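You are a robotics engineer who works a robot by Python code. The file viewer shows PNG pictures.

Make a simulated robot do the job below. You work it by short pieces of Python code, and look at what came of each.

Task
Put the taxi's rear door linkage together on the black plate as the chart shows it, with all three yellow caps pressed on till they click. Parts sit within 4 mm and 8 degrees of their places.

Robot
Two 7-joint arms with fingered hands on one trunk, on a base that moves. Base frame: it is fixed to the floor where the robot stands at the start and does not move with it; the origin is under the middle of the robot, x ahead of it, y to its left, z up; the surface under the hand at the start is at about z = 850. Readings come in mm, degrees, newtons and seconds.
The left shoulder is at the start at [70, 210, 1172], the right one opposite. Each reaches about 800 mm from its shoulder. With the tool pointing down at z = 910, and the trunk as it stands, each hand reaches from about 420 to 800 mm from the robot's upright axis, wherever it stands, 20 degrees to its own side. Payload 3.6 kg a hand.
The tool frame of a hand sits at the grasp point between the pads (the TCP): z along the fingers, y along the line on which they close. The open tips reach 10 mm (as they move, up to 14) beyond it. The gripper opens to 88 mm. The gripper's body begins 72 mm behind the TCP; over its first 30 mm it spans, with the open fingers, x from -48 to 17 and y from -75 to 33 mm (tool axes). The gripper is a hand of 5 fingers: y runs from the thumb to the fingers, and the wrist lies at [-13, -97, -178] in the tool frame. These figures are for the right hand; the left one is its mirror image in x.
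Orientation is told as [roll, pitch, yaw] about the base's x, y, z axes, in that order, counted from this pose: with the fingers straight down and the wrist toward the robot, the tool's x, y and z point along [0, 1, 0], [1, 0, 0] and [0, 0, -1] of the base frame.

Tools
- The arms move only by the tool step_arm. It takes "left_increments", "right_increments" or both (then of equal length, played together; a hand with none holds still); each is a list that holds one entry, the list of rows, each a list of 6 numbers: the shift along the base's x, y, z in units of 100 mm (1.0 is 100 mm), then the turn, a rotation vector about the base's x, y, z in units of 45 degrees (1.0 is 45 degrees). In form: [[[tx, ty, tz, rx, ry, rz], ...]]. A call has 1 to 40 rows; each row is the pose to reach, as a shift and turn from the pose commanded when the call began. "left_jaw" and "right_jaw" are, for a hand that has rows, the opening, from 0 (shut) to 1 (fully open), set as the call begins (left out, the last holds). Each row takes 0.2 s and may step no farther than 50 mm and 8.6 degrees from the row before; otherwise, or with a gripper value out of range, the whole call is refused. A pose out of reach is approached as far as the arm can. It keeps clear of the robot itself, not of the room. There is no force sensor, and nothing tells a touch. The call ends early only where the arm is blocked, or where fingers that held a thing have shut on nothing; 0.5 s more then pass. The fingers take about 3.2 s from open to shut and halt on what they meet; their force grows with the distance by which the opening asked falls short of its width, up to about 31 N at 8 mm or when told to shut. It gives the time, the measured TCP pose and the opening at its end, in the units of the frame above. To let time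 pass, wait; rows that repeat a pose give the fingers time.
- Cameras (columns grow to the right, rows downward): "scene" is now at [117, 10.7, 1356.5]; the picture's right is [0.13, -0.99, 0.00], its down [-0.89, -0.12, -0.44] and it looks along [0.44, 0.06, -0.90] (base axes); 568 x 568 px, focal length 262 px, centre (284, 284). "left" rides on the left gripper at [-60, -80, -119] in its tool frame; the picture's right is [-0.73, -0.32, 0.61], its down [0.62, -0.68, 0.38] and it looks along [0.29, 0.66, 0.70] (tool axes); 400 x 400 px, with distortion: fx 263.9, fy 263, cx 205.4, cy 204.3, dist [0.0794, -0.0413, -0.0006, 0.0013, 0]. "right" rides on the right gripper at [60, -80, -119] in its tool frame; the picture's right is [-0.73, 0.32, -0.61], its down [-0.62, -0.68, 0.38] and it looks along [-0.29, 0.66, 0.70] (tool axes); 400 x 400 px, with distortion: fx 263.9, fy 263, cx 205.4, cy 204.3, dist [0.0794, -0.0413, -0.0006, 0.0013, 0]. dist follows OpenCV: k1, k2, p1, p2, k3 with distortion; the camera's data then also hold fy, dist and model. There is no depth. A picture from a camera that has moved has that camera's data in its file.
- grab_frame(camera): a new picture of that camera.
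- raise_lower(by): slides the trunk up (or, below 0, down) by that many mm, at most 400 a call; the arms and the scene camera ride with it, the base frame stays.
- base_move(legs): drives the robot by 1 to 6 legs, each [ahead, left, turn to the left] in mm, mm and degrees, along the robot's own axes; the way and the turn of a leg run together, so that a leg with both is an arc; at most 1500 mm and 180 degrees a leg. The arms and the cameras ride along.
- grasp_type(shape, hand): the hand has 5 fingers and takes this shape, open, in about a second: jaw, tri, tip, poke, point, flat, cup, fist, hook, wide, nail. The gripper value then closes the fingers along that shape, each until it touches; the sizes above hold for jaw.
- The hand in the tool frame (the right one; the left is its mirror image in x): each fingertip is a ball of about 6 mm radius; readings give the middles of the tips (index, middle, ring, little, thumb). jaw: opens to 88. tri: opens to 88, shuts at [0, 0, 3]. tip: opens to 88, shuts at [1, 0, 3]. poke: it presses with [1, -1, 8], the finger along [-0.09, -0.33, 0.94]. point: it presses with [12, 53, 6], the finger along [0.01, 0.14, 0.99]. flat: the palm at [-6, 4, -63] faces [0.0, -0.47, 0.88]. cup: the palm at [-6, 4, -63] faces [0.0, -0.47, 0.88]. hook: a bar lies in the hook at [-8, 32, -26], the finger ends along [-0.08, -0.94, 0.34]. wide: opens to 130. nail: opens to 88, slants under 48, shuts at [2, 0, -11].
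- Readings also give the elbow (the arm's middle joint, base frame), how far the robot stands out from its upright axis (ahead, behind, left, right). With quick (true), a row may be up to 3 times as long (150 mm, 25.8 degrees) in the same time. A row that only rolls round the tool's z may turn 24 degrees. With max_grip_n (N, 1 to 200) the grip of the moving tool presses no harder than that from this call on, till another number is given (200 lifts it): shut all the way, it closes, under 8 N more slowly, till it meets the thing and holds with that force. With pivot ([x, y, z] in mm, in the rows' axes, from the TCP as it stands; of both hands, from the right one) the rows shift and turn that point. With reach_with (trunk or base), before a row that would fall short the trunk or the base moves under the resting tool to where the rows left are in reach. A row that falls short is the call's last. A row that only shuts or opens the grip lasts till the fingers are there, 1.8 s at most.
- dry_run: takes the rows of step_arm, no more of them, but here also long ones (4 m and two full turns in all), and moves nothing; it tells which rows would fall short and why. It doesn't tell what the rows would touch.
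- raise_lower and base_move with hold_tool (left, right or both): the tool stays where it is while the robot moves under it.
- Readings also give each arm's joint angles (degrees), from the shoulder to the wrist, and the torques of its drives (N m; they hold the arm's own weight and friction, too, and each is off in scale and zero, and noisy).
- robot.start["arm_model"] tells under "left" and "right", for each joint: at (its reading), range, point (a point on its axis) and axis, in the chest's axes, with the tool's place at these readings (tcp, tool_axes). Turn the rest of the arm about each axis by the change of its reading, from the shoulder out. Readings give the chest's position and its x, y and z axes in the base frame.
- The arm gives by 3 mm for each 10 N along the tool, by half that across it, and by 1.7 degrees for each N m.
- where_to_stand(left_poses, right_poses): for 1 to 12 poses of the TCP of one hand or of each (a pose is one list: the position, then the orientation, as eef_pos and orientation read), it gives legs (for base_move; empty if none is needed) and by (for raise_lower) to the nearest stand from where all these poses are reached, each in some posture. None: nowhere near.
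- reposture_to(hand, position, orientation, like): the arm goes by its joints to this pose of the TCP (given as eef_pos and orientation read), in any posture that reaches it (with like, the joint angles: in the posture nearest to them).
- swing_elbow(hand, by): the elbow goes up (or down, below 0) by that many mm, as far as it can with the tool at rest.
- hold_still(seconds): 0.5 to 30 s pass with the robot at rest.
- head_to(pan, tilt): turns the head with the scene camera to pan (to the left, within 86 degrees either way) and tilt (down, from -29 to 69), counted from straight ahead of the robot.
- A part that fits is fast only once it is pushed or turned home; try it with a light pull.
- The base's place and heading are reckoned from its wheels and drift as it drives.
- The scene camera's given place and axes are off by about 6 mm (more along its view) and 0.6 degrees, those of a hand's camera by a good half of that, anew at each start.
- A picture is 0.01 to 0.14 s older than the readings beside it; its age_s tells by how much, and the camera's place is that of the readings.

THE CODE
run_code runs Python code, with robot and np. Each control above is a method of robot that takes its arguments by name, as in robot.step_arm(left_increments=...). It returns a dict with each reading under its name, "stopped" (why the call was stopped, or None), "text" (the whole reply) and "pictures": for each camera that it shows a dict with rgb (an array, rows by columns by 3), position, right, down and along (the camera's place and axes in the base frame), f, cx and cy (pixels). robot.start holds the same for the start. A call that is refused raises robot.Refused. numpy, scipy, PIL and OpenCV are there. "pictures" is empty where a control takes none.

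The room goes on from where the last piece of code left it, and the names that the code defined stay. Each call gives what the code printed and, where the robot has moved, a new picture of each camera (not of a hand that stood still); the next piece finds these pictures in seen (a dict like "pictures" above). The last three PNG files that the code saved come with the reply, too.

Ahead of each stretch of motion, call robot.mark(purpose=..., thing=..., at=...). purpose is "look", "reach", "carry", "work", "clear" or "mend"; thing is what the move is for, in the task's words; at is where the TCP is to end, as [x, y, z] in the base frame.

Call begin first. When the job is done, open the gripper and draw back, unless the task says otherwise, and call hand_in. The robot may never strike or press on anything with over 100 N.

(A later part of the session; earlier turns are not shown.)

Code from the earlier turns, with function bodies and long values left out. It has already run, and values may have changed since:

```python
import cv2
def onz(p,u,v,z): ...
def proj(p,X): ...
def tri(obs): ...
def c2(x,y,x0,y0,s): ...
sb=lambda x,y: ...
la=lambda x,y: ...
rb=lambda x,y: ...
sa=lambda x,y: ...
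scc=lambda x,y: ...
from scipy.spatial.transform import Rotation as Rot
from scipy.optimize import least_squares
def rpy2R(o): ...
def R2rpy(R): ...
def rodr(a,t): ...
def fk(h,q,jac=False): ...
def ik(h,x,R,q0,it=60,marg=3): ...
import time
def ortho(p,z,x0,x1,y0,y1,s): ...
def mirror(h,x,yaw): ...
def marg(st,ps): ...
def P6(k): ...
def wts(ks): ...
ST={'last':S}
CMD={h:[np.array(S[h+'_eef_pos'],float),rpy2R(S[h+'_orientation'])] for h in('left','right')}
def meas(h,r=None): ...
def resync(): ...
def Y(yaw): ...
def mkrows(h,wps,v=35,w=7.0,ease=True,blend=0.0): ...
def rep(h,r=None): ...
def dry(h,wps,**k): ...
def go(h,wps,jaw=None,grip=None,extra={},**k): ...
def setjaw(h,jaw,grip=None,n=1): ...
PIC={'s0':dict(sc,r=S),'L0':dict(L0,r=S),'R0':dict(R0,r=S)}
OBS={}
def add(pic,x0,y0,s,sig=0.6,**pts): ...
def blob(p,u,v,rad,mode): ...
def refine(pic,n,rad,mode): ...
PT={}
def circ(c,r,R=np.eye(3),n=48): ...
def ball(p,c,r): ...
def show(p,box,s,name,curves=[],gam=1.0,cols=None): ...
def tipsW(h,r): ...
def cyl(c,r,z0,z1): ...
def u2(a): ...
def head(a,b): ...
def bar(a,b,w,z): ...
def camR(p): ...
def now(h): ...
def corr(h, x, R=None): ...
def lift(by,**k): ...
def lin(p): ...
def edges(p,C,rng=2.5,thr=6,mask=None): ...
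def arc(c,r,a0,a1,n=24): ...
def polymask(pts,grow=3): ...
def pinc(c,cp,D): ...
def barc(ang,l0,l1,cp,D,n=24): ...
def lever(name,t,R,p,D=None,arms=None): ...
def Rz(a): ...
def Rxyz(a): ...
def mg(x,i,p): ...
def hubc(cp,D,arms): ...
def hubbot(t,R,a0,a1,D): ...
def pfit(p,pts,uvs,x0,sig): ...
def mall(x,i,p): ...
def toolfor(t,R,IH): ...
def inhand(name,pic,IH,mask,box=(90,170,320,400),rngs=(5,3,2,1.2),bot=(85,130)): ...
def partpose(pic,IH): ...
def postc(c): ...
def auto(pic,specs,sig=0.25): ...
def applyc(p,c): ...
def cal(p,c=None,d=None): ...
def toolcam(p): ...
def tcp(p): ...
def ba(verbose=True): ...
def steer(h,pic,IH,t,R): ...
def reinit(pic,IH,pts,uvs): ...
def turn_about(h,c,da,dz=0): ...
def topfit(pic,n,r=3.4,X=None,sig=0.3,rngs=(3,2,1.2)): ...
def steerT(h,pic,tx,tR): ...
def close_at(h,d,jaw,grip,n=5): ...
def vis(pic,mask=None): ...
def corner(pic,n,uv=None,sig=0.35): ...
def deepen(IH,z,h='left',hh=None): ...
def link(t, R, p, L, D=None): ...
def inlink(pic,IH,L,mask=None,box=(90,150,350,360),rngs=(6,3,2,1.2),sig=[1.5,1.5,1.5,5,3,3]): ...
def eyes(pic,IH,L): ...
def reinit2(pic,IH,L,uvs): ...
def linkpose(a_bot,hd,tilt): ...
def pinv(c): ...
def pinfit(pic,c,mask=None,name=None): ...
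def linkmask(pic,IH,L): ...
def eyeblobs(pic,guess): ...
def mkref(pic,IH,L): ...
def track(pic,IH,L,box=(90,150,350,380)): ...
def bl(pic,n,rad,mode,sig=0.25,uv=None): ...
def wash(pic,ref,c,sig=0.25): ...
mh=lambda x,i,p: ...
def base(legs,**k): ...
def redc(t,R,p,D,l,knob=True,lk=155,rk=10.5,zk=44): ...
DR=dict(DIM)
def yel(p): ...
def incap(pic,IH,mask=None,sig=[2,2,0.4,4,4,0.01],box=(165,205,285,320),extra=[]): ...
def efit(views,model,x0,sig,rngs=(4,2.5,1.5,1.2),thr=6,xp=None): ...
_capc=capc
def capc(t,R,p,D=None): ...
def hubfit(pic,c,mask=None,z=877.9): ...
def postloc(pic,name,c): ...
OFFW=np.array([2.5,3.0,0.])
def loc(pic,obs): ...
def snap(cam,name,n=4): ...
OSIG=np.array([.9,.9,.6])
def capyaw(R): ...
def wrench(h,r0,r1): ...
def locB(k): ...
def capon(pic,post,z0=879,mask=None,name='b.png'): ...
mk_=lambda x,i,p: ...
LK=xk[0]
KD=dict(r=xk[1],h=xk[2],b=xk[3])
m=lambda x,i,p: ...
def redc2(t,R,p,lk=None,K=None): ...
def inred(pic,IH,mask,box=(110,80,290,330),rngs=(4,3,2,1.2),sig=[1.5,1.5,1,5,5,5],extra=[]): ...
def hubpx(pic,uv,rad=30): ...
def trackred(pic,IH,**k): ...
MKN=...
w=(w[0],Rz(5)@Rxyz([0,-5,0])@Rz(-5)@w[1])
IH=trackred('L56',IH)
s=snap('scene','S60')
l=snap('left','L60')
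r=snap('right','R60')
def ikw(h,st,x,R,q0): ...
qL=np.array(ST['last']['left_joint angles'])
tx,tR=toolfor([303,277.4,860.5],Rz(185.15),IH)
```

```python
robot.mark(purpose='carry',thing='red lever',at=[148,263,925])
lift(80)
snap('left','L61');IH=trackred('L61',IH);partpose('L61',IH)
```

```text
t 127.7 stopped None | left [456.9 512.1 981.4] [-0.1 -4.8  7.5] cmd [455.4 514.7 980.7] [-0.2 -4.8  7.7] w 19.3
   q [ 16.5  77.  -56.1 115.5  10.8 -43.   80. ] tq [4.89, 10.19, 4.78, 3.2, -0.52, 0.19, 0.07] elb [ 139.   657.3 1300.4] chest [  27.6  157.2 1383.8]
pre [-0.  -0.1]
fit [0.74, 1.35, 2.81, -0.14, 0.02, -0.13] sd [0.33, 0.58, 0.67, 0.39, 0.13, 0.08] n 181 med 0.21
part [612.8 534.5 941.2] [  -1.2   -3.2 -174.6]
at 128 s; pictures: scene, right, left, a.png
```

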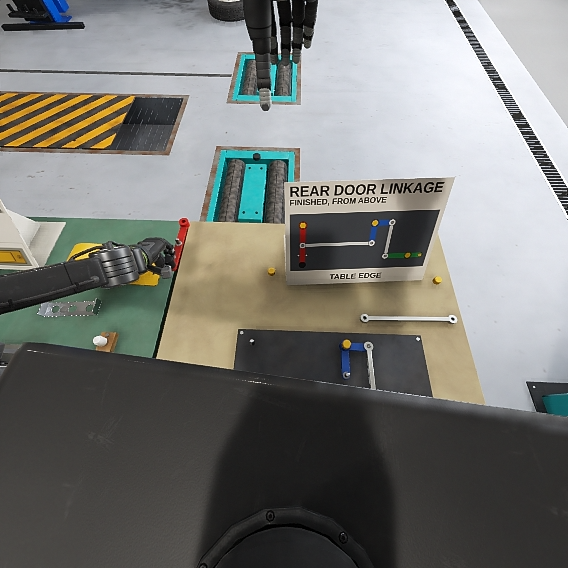

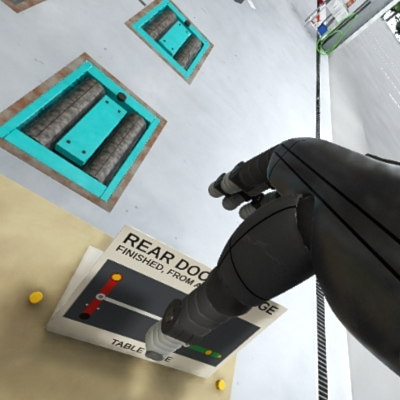

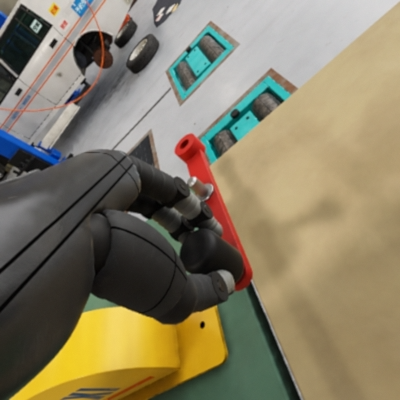

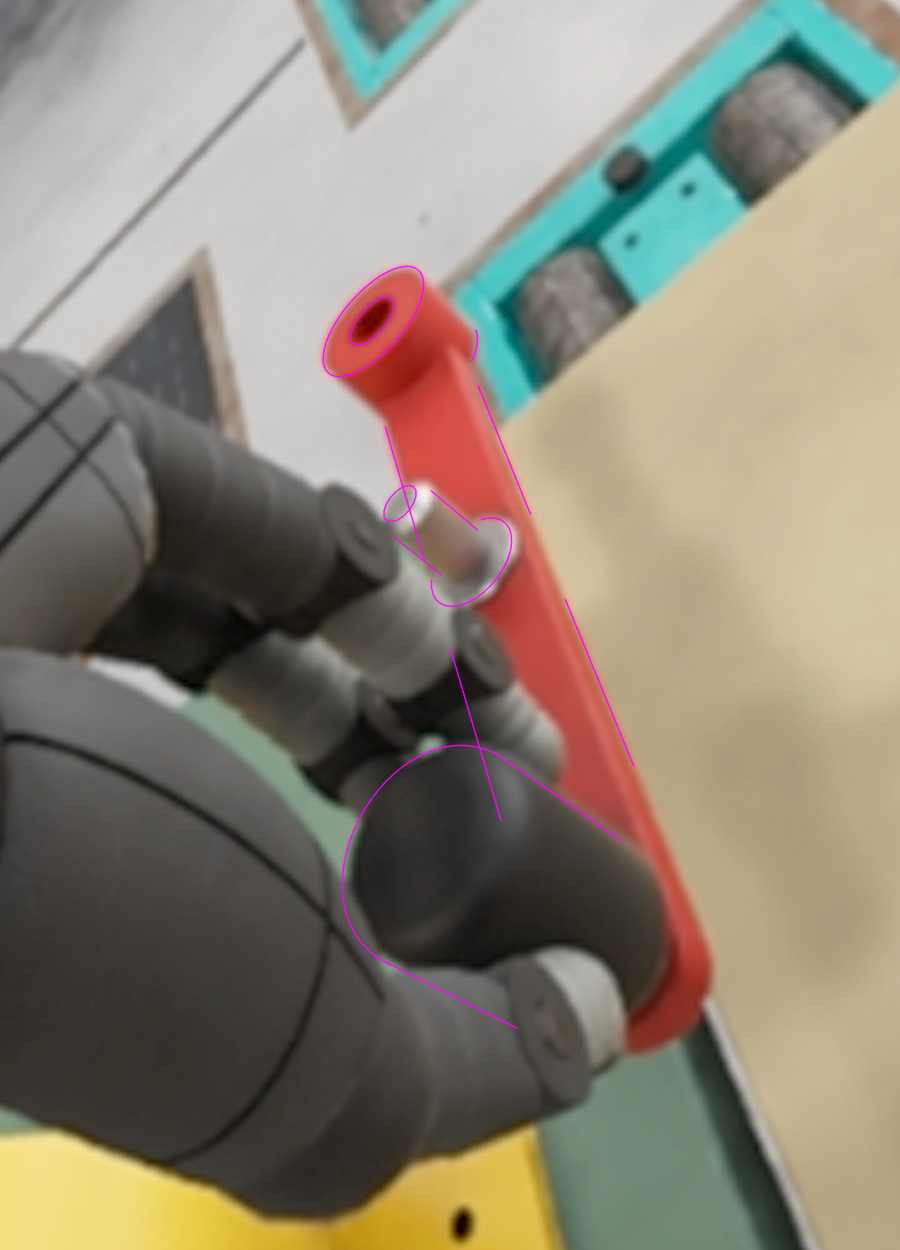

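```python
b=np.array(ST['last']['robot x, y, heading']);d=Rz(-b[2])@np.r_[np.array([-115,-35])-b[:2],0]
base([[float(d[0]),float(d[1]),0.0]])
snap('left','L62');IH=trackred('L62',IH);partpose('L62',IH)
s=snap('scene','S62');snap('right','R62')
show(cal(s),(150,150,500,450),3,'b.png',[circ(PT[k],6) for k in('postA','postB','postC','cap1','cap2','l2a','l2b','st1','st2','boltFL','boltFR','boltNL','boltNR')],0.8)
vis('L62',MKN)
```

```text
[-115.7  -32.5   -1. ] None [534.0, 267.0, 577.0, 278.0]
t 130.3 stopped None | left [317.6 326.7 980. ] [-0.2 -4.8  7. ] cmd [318.3 320.5 980.7] [-0.2 -4.8  7. ] w 17.8
   q [ 16.5  77.2 -56.  115.5  10.9 -42.9  80. ] tq [4.27, 10.07, 4.75, 3.19, -0.63, 0.23, 0.09] elb [  -2.8  473.1 1304.3] chest [-115.7  -25.2 1383.7]
pre [ 0.3 -1.4]
fit [0.37, 0.52, 3.25, -0.88, 0.29, 0.08] sd [0.31, 0.54, 0.65, 0.34, 0.13, 0.08] n 185 med 0.16
part [472.2 340.8 942.8] [  -1.9   -2.6 -176.5]
bluehub (np.float64(208.3), np.float64(185.1)); boltFL (np.float64(310.2), np.float64(283.6)); bp2 (np.float64(210.9), np.float64(140.1)); cBL (np.float64(314.3), np.float64(65.9)); cap1 (np.float64(276.0), np.float64(120.5)); cap3 (np.float64(235.7), np.float64(82.2)); chBL (np.float64(332.4), np.float64(111.6)); chk (np.float64(331.0), np.float64(23.7)); gpin0 (np.float64(176.2), np.float64(338.1)); l1a (np.float64(238.4), np.float64(284.4)); plFL (np.float64(294.2), np.float64(280.5)); postA (np.float64(362.7), np.float64(286.7));
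at 130 s; pictures: scene, right, left, a.png, b.png
```

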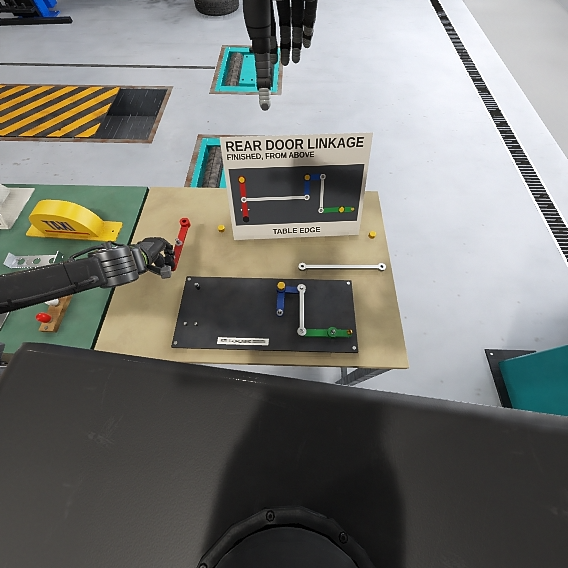

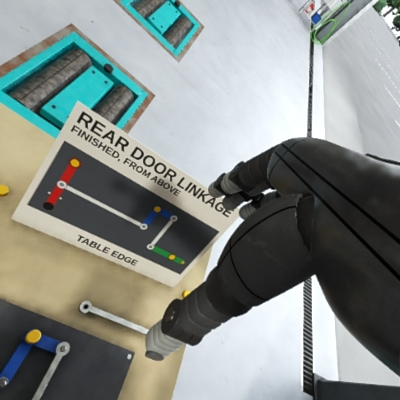

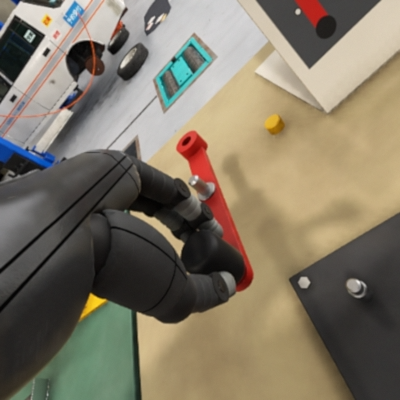

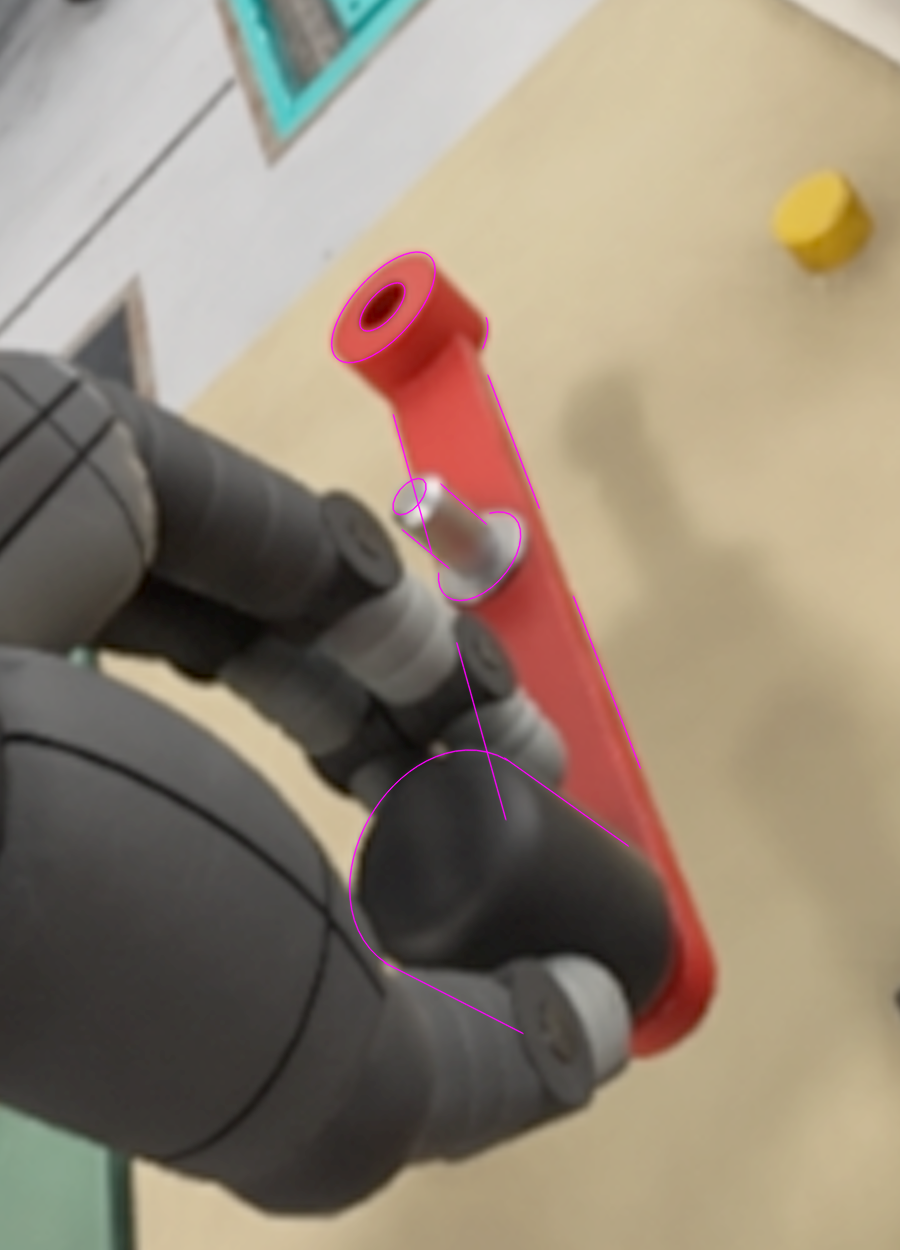

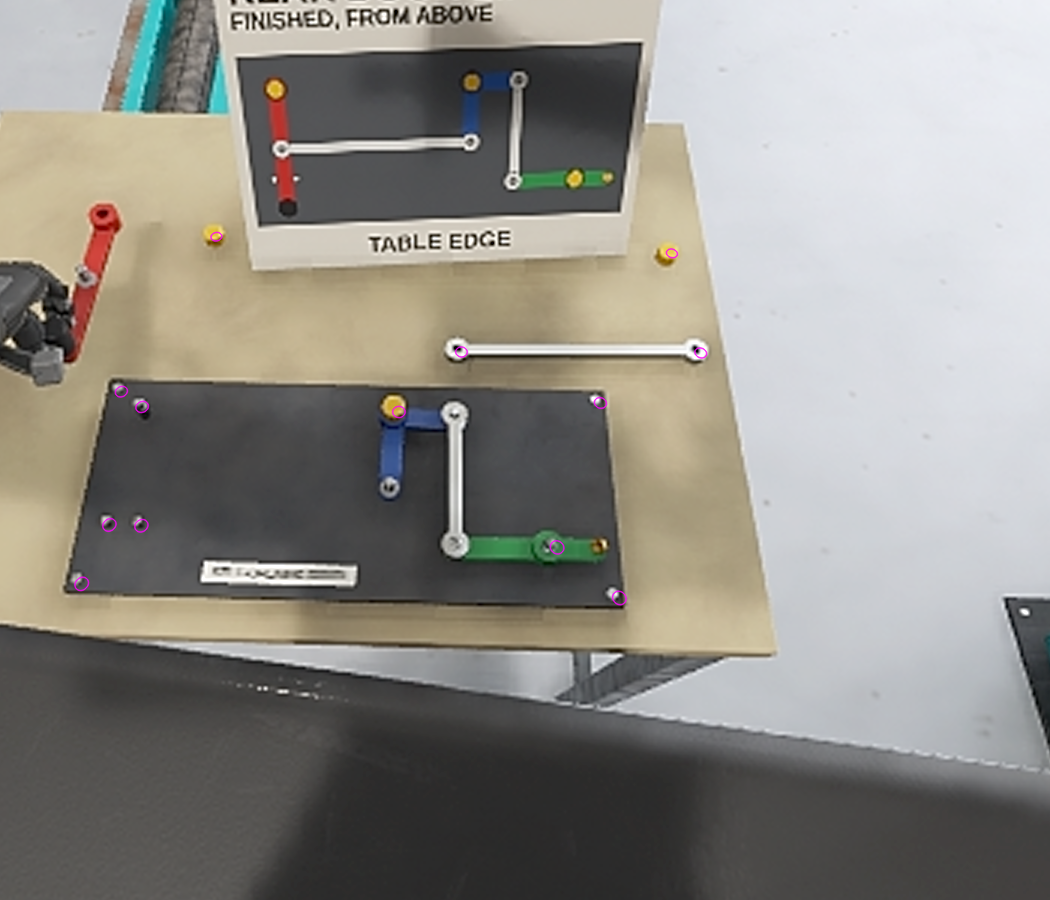

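```python
r=robot.grab_frame(camera='left');print(r['text'][:1500])
snap('left','L63');snap('scene','S63')
print(tcp(PIC['L62'])[0],tcp(PIC['L63'])[0]);print(ST['last']['left_fingertips'])
vis('L63',MKN)
show(cal(PIC['L63']),(240,80,400,320),5,'b.png',postc(PT['postA'])+[circ(PT['boltFL'],5),circ(PT['cap1'],10)],0.8)
print(DR,KD,LK)
```

```text
taken
[318.4 330.1 980.9] [318.4 330.1 980.9]
[[-7.0, 14.7, 2.7], [7.0, 15.7, 3.7], [20.8, -3.8, -55.1], [30.8, -4.9, -59.7], [0.1, -15.8, 2.2]]
bluehub (np.float64(208.3), np.float64(185.1)); boltFL (np.float64(310.2), np.float64(283.6)); bp2 (np.float64(210.9), np.float64(140.1)); cBL (np.float64(314.3), np.float64(65.9)); cap1 (np.float64(276.0), np.float64(120.5)); cap3 (np.float64(235.7), np.float64(82.2)); chBL (np.float64(332.4), np.float64(111.6)); chk (np.float64(331.0), np.float64(23.7)); gpin0 (np.float64(176.2), np.float64(338.1)); l1a (np.float64(238.4), np.float64(284.4)); plFL (np.float64(294.2), np.float64(280.5)); postA (np.float64(362.7), np.float64(286.7)); 
{'rh': 6.094602684635519, 'ro': 13.976187736274293, 'hh': 17.225068153790694, 'w': 9.72861890205979, 't': 6.898677798992849, 'rw': 8.758201694702775, 'zw': 9.190490290889462, 'rp': 4.819628913501886, 'zp': 27.233880890306484, 'rt': 3.4712576718740427} {'r': np.float64(12.685342550202032), 'h': np.float64(37.61776250908441), 'b': np.float64(3.923525997474164)} 154.7668006591561
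at 130 s; pictures: b.png
```

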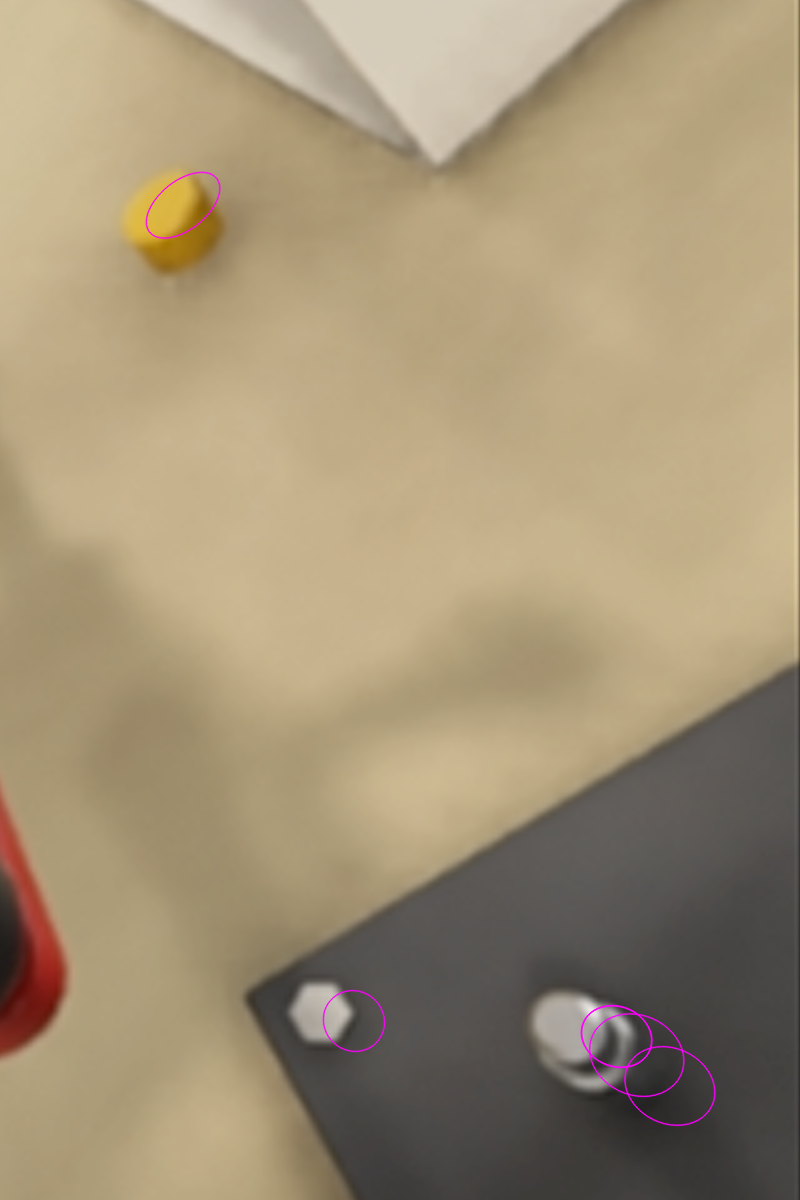

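```python
OSIG0=OSIG.copy();OSIG=np.array([8,8,0.7])
k='L63'
obs=bl(k,'boltFL',10,'b',uv=c2(321,1012,240,80,5))+[(PT['postA'],*c2(566,1028,240,80,5),0.5),(PT['cap1'],*c2(163,206,240,80,5),0.5),(PT['plFL'],*c2(246,992,240,80,5),0.5)]
sh=loc(k,obs)
k='S63';p=PIC[k]
obs=[]
for n,xy in dict(boltFL=(118,387),boltFR=(596,399),boltNL=(77,579),boltNR=(613,593)).items(): obs+=bl(k,n,3.2,'b',0.2,uv=c2(*xy,150,150,3))
for n,xy in dict(l2a=(457,349),l2b=(696,350)).items(): obs+=bl(k,n,3,'d',0.3,uv=c2(*xy,150,150,3))
loc(k,obs)
OSIG=OSIG0
show(cal(PIC['L63']),(240,80,400,320),5,'b.png',postc(PT['postA'])+[circ(PT['boltFL'],5),circ(PT['cap1'],10)],0.8)
```

```text
shift [-0.97, -0.23, -0.03] rot [-0.11, -0.03, -0.0] res [[-0.0, -0.0], [0.5, -0.6], [0.0, 0.3], [-0.4, 0.9]]
shift [-1.35, -1.44, -0.02] rot [-0.01, -0.04, -0.1] res [[-0.2, -0.0], [-0.0, 0.0], [0.1, 0.0], [0.1, -0.0], [-0.1, -0.0], [-0.0, 0.1]]
at 130 s; pictures: b.png
```

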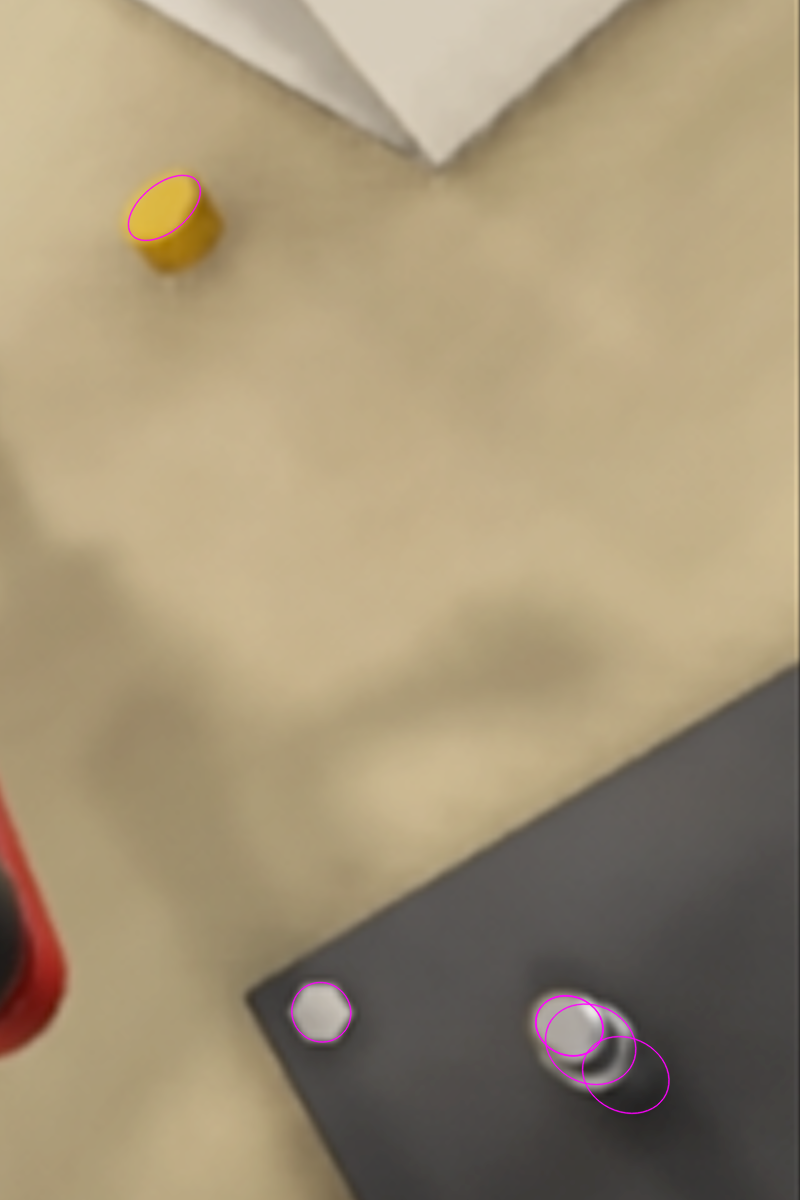

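```python
OFFW=np.array([-1.0,-0.5,0.])
A=PT['postA']
pm,Rm=meas('left');print(CMD['left'][0],pm)
CMD['left'][0]=pm+np.array([-1.5,2.0,-0.7])*0   # rows are relative, only differences matter
tx,tR=steer('left','L63',IH,[A[0],A[1],899],Rz(185.15));print(tx,R2rpy(tR))
wps=[(tx+[25,10,22],tR),(tx,tR)]
dry('left',wps,v=25,blend=1.0)
robot.mark(purpose='carry',thing='red lever',at=[float(a) for a in tx])
go('left',wps,v=25,blend=1.0);print(ST['last']['left_fingertips'])
snap('left','L64');IH=trackred('L64',IH,extra=postc(A)+[circ(PT['st1'],3.5),circ(PT['st2'],3.5)]);partpose('L64',IH);vis('L64',MKN)
```

```text
[318.3 320.5 980.7] [317.6 326.7 980. ]
[150.5 264.1 929.3] [-2.3 -7.4  8.9]
10 rows: every row is in reach
left fingertips at the last pose, as now bent (base frame): [[165.0, 258.0, 931.0], [163.0, 272.0, 929.0], [135.0, 284.0, 985.0], [132.0, 294.0, 988.0], [134.0, 260.0, 927.0]]
t 132.7 stopped None | left [149.2 261.1 932.4] [-2.3 -7.5  8.8] cmd [150.5 264.1 929.3] [-2.3 -7.4  8.9] w 17.7
   q [ -9.9  76.5 -63.9 129.6 -34.5 -59.3 113.6] tq [1.22, 8.74, 2.01, 5.42, -0.77, -0.2, 0.05] elb [ -47.2  473.3 1286. ] chest [-116.4  -27.  1384.6]
[[-7.0, 14.7, 2.7], [7.7, 14.7, 3.1], [20.8, -3.8, -55.1], [30.8, -4.9, -59.7], [-0.1, -15.4, 3.3]]
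pre [0.2 0.9]
fit [-0.18, -0.02, 3.19, 0.37, 0.06, 0.19] sd [0.32, 0.54, 0.67, 0.36, 0.13, 0.08] n 178 med 0.17
part [301.4 277.  901.4] [   0.4    0.4 -173.9]
bluehub (np.float64(152.8), np.float64(131.8)); boltFL (np.float64(190.2), np.float64(175.2)); bp1 (np.float64(129.7), np.float64(139.2)); bp2 (np.float64(160.4), np.float64(100.6)); cBL (np.float64(220.3), np.float64(39.5)); cap1 (np.float64(202.7), np.float64(83.3)); cap3 (np.float64(188.0), np.float64(60.6)); chBL (np.float64(235.1), np.float64(74.5)); chk (np.float64(229.8), np.float64(9.5)); plFL (np.float64(184.2), np.float64(177.1)); postA (np.float64(202.5), np.float64(159.6)); redhub (np.float64(116.7), np.float64(136.5)); st1 (np.float64(226.0), np.float64(254.3)); st2 (np.float64(255.2), np.float64(235.5)); boltNL (np.float64(232.4), np.float64(329.9)); ghub (np.float64(87.4), np.float64(342.3)); plNL (np.float64(228.2), np.float64(353.3)); labFL (np.float64(364.9), np.float64(229.1)); labNL (np.float64(385.2), np.float64(251.1));
at 133 s; pictures: scene, left, a.png
```

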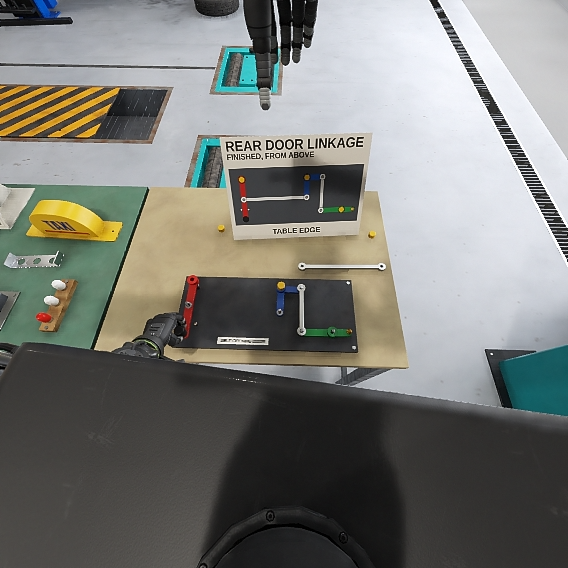

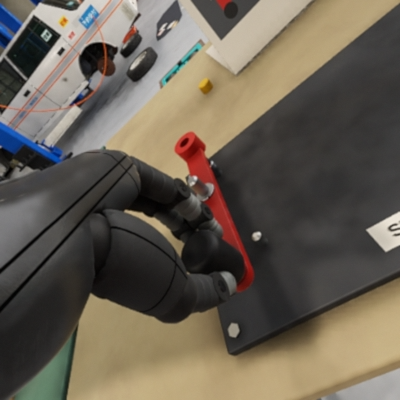

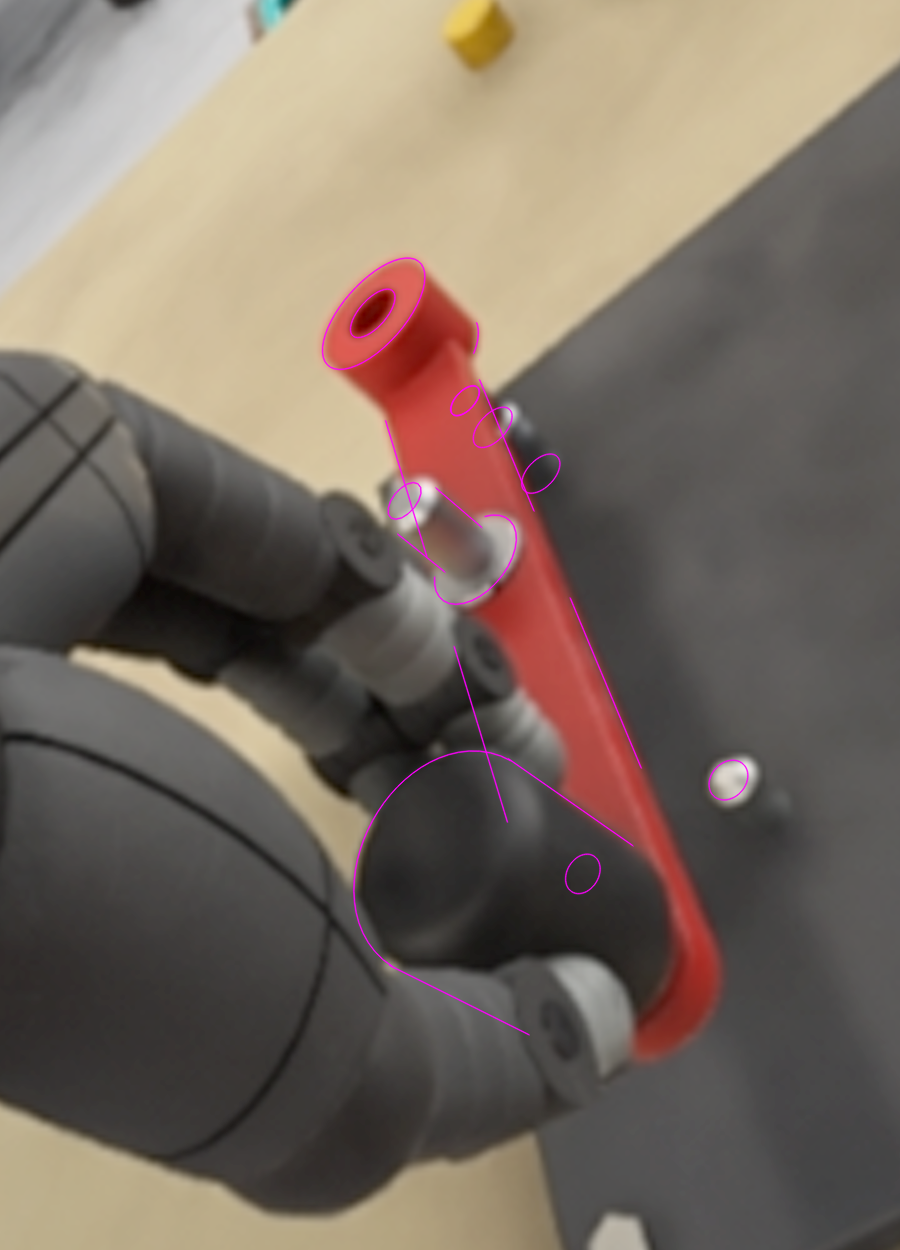

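```python
def corn(pic,n,sig=0.35,uv=None):
    corner(pic,n,uv);u,v,_=OBS.pop((pic,n));return [(PT[n],u,v,sig)]
def capfit(pic,n='cap1',sig=0.4,name=None,mask=None):
    p=cal(PIC[pic]);m=lambda x,i,p:capc(np.r_[x[:2],850.4],np.eye(3),p)
    x=efit([(p,mask)],m,PT[n][:2],[4,4],rngs=(3,2,1.2));X=np.r_[x,857];u,v=proj(p,X)[0]
    if name: show(p,(int(u)-40,int(v)-40,int(u)+40,int(v)+40),9,name,m(x,0,p),0.7)
    return [(np.r_[PT[n][:2],857],u,v,sig)]
def locA(k,**kw):
    obs=bl(k,'st2',9,'b',0.3)+bl(k,'boltNL',12,'b',0.3)+corn(k,'labFL')+corn(k,'labNL')+capfit(k)
    return loc(k,obs)
locA('L64')
q=toolcam(PIC['L64'])
show(q,(160,120,280,310),7,'a.png',[],0.6)
s=snap('scene','S64')
show(cal(s),(160,260,230,350),12,'b.png',[],0.7)
```

```text
labFL [365.4 229.4] [0.5 0.3]
labNL [385.4 251.6] [0.2 0.6]
fit [531.33, 259.61] sd [0.35, 0.18] n 88 med 0.15
shift [-1.0, -0.5, 0.72] rot [-0.08, -0.04, -0.04] res [[-0.6, 0.1], [-0.1, 0.0], [0.0, -0.0], [0.3, -0.3], [0.2, 0.1]]
at 133 s; pictures: a.png, b.png
```

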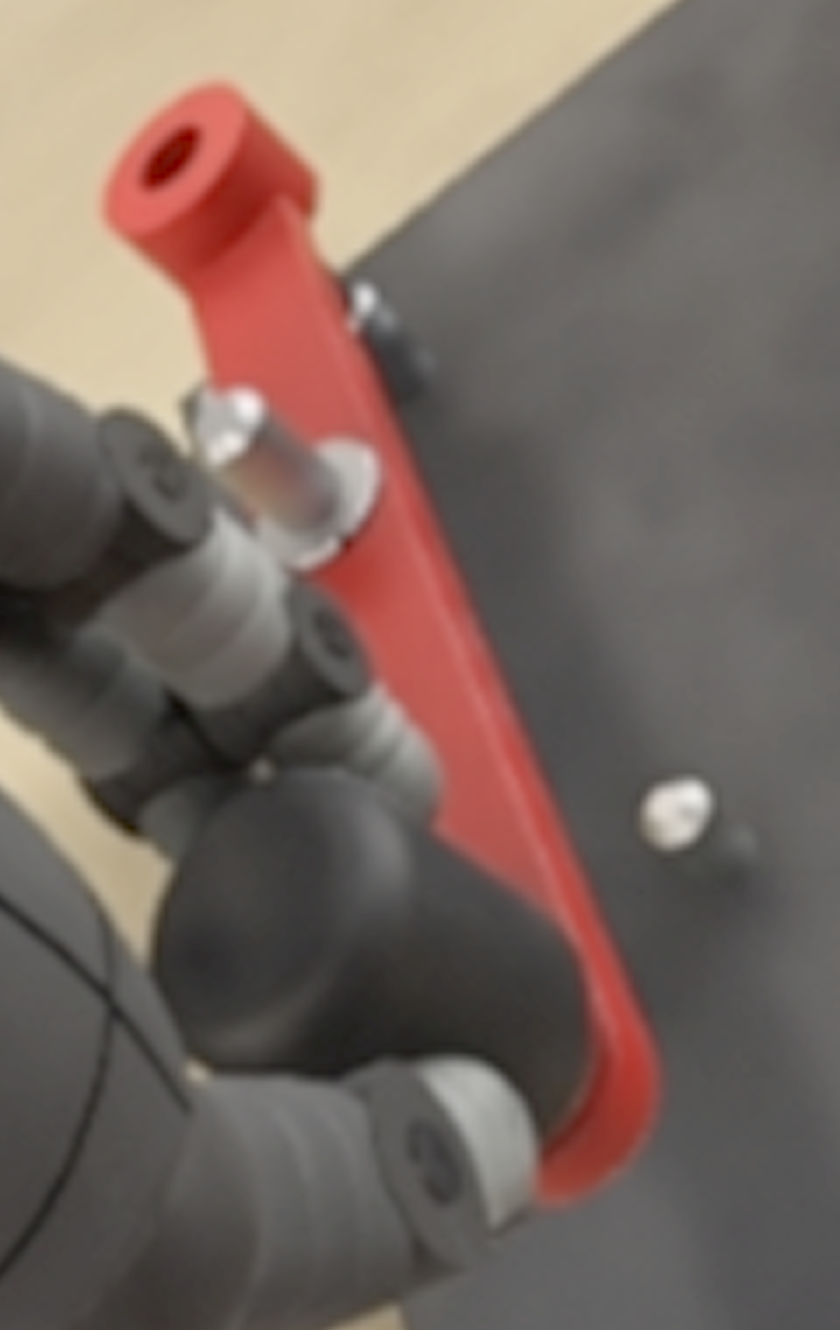

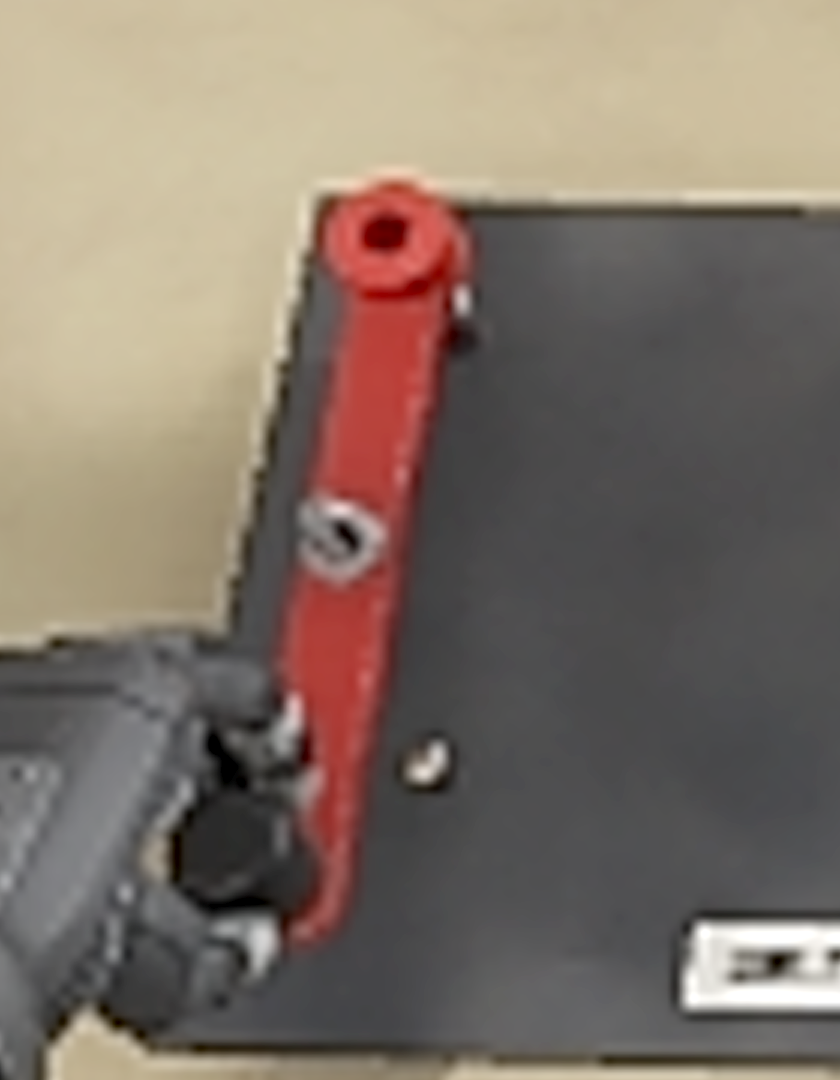

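```python
def locS(k,names=('boltFR','boltNR'),dark=('l2a','l2b'),extra=[]):
    PIC[k]['D']=PIC['S63']['D'].copy();obs=list(extra)
    for n in names: obs+=bl(k,n,3.2,'b',0.2)
    for n in dark: obs+=bl(k,n,3,'d',0.3)
    return loc(k,obs)
# relative registration of scene pictures by patch matching against S63
def sreg(k,ref='S63',pts=None,hw=5):
    g0=PIC[ref]['rgb'].astype(np.float32).mean(2);g1=PIC[k]['rgb'].astype(np.float32).mean(2);PIC[k]['D']=PIC[ref]['D'].copy()
    P=np.array([PT[n] for n in pts]);u0=proj(cal(PIC[ref]),P).astype(np.float32);u1=proj(cal(PIC[k]),P).astype(np.float32)
    u,stt,err=cv2.calcOpticalFlowPyrLK(g0.astype(np.uint8),g1.astype(np.uint8),u0.reshape(-1,1,2),u1.reshape(-1,1,2).copy(),winSize=(2*hw+1,)*2,maxLevel=0,flags=cv2.OPTFLOW_USE_INITIAL_FLOW,criteria=(3,50,0.001))
    return loc(k,[(P[i],*u[i,0],0.15) for i in range(len(P))])
sreg('S64',pts=['boltFR','boltNR','l2a','l2b','labFL','labNL','labFR','cap1','cap2','chBL'])
def red3(t,R,p,d):
    cp=R.T@(p['position']-t);D=dict(DR,zp=d[0],zw=d[1],w=d[2]);k=np.sign(cp[1]);a=head([0,0],cp)
    C=[circ([0,0,D['hh']],D['rh'],n=40),circ([0,0,D['hh']],D['ro'],n=48),arc([0,0,0],D['ro'],k*50,a+k*80,10)]
    for s_ in(1,-1): n=u2(a+s_*88)*14;C.append(np.linspace(n+[0,0,2 if s_==k else 6],n+[0,0,15],8))
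    C+=[np.linspace([20,k*D['w'],d[3]],[150,k*D['w'],d[3]],40),np.linspace([20,-k*D['w'],7.5],[52,-k*D['w'],7.5],12)]
    if p['cam']!='scene':
        C+=pinc(np.array([75,0,0.]),cp,D)
        return [c@R.T+t for c in C]+_capc(t+R@[d[6],0,16],R,p,dict(KD,h=d[4],r=d[5]))[1:]
    C+=[np.linspace([90,-k*D['w'],7.5],[105,-k*D['w'],7.5],6),circ([75,0,D['zw']],D['rw'],n=20)]
    return [c@R.T+t for c in C]
t0,R0=partpose('L64',IH)
RD=[27.2,9.2,9.7,0,28.8,12.3,155]
m=lambda x,i,p:red3(x[:3],R0@Rxyz(x[3:6]),p,x[6:])
pl=cal(PIC['L64']);ps=cal(PIC['S64'])
for views in ([(pl,MKN)],[(pl,MKN),(ps,None)]):
    x=efit(views,m,np.r_[t0,0,0,0,RD],[4,4,4,5,3,3,.4,.3,.3,.3,2,1,.7],rngs=(2.5,2,1.5,1.2),thr=5)
    xs,Rs=tcp(PIC['L64']);Rr=R0@Rxyz(x[3:6]);print('grip pt',Rs.T@(x[:3]+Rr@[x[12],0,28]-xs),Rot.from_matrix(Rr).as_euler('xyz',degrees=True))
show(pl,(160,120,280,310),7,'a.png',m(x,0,pl)+postc(A),0.6);show(ps,(160,260,230,350),12,'b.png',m(x,1,ps)+postc(A),0.7)
```

```text
shift [-0.77, -0.57, 0.05] rot [-0.05, 0.01, -0.05] res [[-0.0, -0.0], [0.0, -0.1], [0.0, 0.0], [-0.0, -0.0], [-0.1, -0.2], [-0.1, -0.1], [0.2, 0.2], [-0.0, 0.1], [0.1, 0.0], [-0.1, 0.1]]
part [301.2 277.4 902.1] [   0.3    0.4 -173.8]
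fit [303.94, 278.3, 900.67, 0.1, 0.39, -0.12, 27.67, 8.82, 9.74, -0.08, 28.99, 12.36, 154.96] sd [1.27, 0.45, 0.63, 0.42, 0.28, 0.12, 0.28, 0.24, 0.13, 0.28, 0.64, 0.4, 0.66] n 203 med 0.18
grip pt [0.8 2.2 5.9] [   0.4    0.8 -173.9]
fit [302.38, 277.81, 901.44, 0.06, 0.13, -0.05, 27.55, 8.85, 9.74, -0.02, 28.57, 12.56, 154.94] sd [0.3, 0.16, 0.18, 0.4, 0.18, 0.09, 0.26, 0.23, 0.11, 0.28, 0.62, 0.38, 0.66] n 382 med 0.19
grip pt [0.3 0.9 4.3] [   0.4    0.5 -173.8]
at 133 s; pictures: a.png, b.png
```

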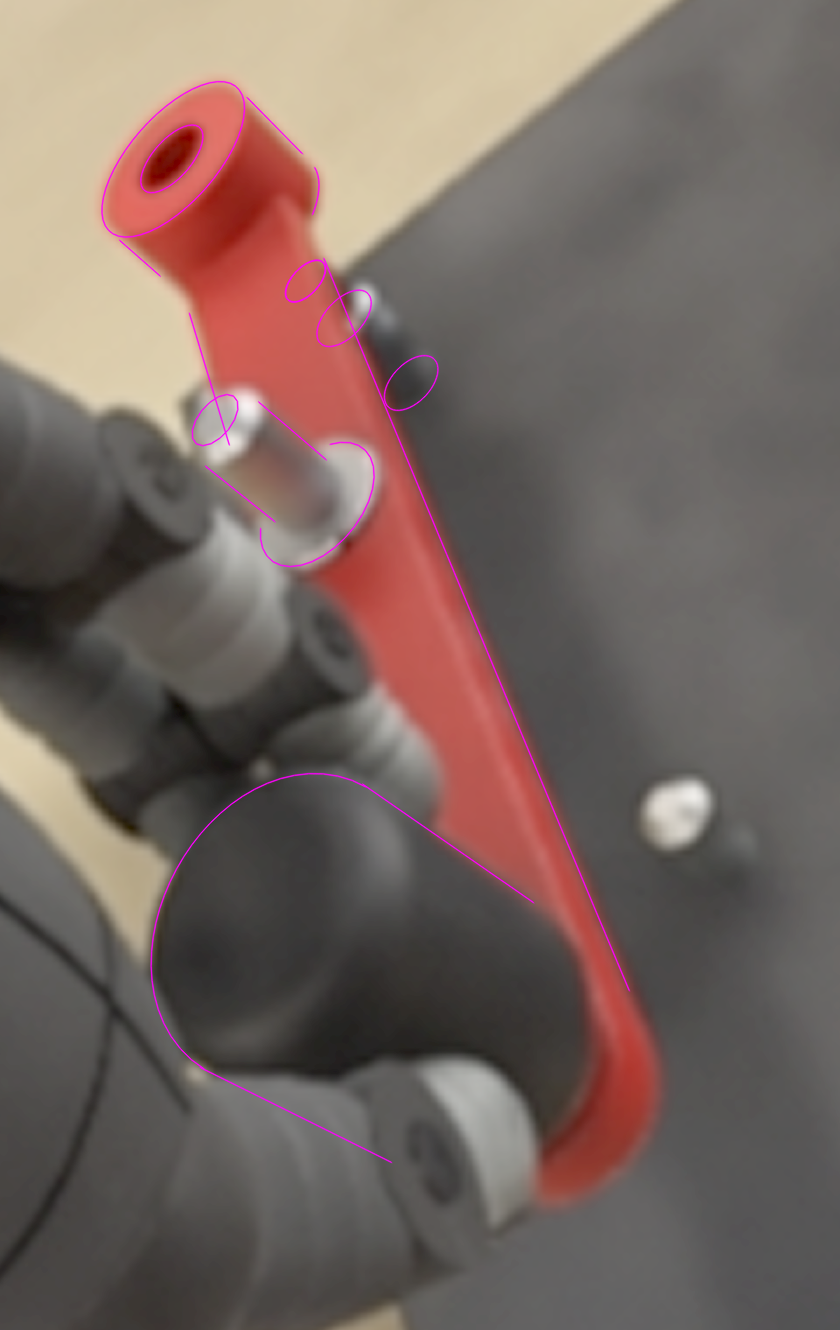

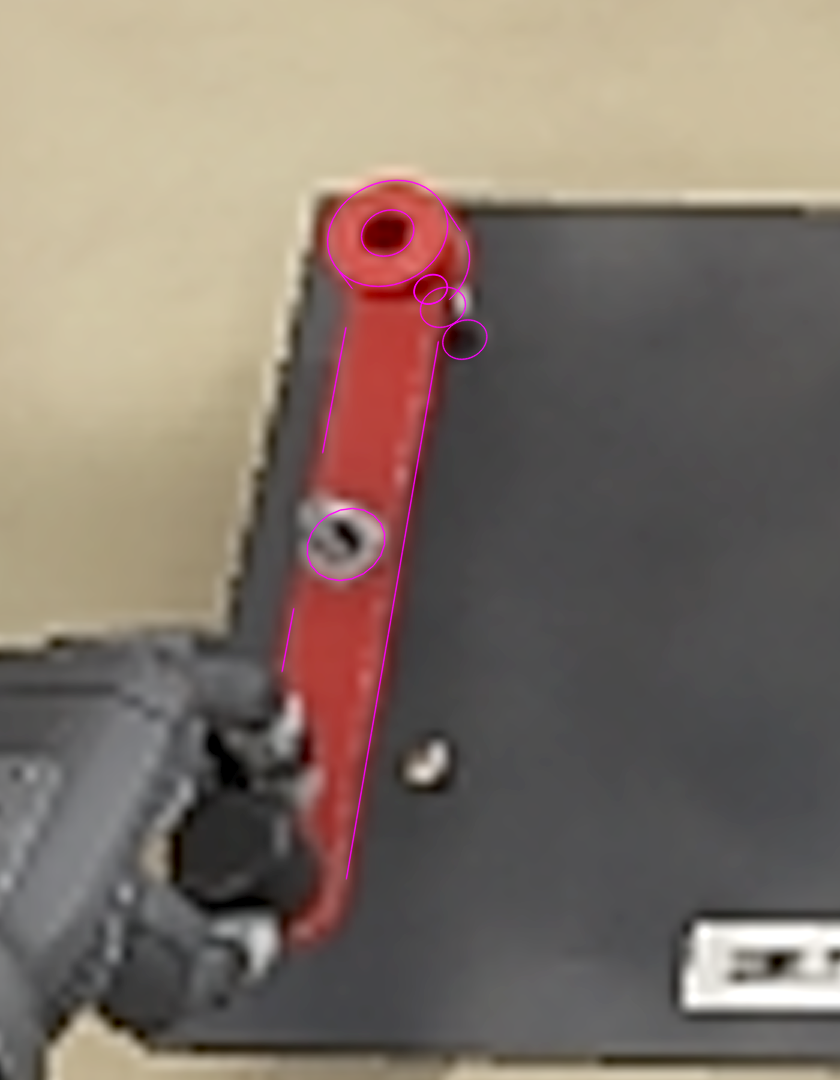

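```python
RD=list(x[6:]);Rr=R0@Rxyz(x[3:6]);IH=[Rs.T@(x[:3]-xs),Rs.T@Rr]
def seered(n,IH,scene=True):
    kl,ks='L%d'%n,'S%d'%n
    snap('left',kl);snap('scene',ks);locA(kl);sreg(ks,pts=['boltFR','boltNR','l2a','l2b','labFL','labNL','labFR','cap1','cap2','chBL'])
    q=toolcam(PIC[kl]);g=np.array([155,0,28.]);G=IH[0]+IH[1]@g;hb=np.array([0,0,DR['hh']])
    try:
        uv=hubpx(kl,proj(q,IH[0]+IH[1]@hb)[0],14)
        y=least_squares(lambda x:proj(q,G+IH[1]@Rxyz([0,x[0],x[1]])@(hb-g))[0]-uv,[0,0]).x;print('pre',y)
    except Exception as e: y=[0,0]
    R=IH[1]@Rxyz([0,y[0],y[1]]);xs,Rs=tcp(PIC[kl]);t0=xs+Rs@(G-R@g);R0=Rs@R
    m=lambda x,i,p:red3(x[:3],R0@Rxyz(x[3:6]),p,RD);pl=cal(PIC[kl]);ps=cal(PIC[ks])
    x=efit([(pl,MKN)]+([(ps,None)] if scene else []),m,np.r_[t0,0,0,0],[1,2,2,3,3,3],rngs=(2.5,2,1.5,1.2),thr=5)
    Rr=R0@Rxyz(x[3:6]);print('hub',x[:3],'euler',Rot.from_matrix(Rr).as_euler('xyz',degrees=True),'grip pt',Rs.T@(x[:3]+Rr@g-xs),'tcp',xs,'at stops',x[:3]+Rr@[114.6,0,0])
    show(pl,(160,120,280,310),7,'a.png',m(x,0,pl)+postc(A)+[circ(PT['st1'],3.5),circ(PT['st2'],3.5)],0.6);show(ps,(160,260,230,350),10,'b.png',m(x,1,ps)+postc(A),0.7)
    return [Rs.T@(x[:3]-xs),Rs.T@Rr]
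tx,tR=steer('left','L64',IH,[A[0],A[1],890.3],Rz(185.15)@Rxyz([0,-0.5,0]));print(tx,R2rpy(tR))
robot.mark(purpose='carry',thing='red lever',at=[149,264,891])
go('left',[(tx,tR)],v=6,ease=False)
IH=seered(65,IH)
```

```text
[151.4 266.3 921. ] [-1.8 -6.3  7.8]
t 133.7 stopped None | left [149.4 265.  924.2] [-1.9 -6.3  7.8] cmd [151.4 266.3 921. ] [-1.8 -6.3  7.8] w 17.7
   q [ -9.3  76.2 -63.9 127.9 -33.2 -57.1 112.4] tq [1.4, 9.45, 2.15, 4.87, -0.72, -0.09, 0.1] elb [ -48.5  471.7 1284.7] chest [-116.3  -26.9 1384.6]
labFL [365.1 217.6] [ 1.5 -0.6]
labNL [385.9 239.3] [ 0.9 -0.4]
fit [534.98, 259.13] sd [0.37, 0.17] n 88 med 0.21
shift [-0.68, 0.04, 0.11] rot [-0.17, -0.01, -0.06] res [[-0.6, 0.8], [0.0, -0.1], [-0.2, -0.1], [0.5, -0.2], [0.2, 0.2]]
shift [-0.76, -0.63, 0.01] rot [-0.05, 0.0, -0.05] res [[-0.0, -0.0], [0.0, -0.1], [0.0, -0.0], [-0.1, -0.0], [-0.1, -0.1], [-0.1, -0.1], [0.3, 0.2], [-0.0, 0.1], [0.1, 0.0], [-0.1, 0.0]]
pre [0.1 0. ]
fit [302.46, 278.8, 889.87, -0.01, 0.03, 0.02] sd [0.29, 0.13, 0.17, 0.32, 0.09, 0.05] n 390 med 0.18
hub [302.5 278.8 889.9] euler [   0.    -0.6 -174.8] grip pt [0.4 1.1 4.6] tcp [146.9 264.4 924.1] at stops [188.3 268.5 891.1]
at 134 s; pictures: scene, left, a.png, b.png
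```

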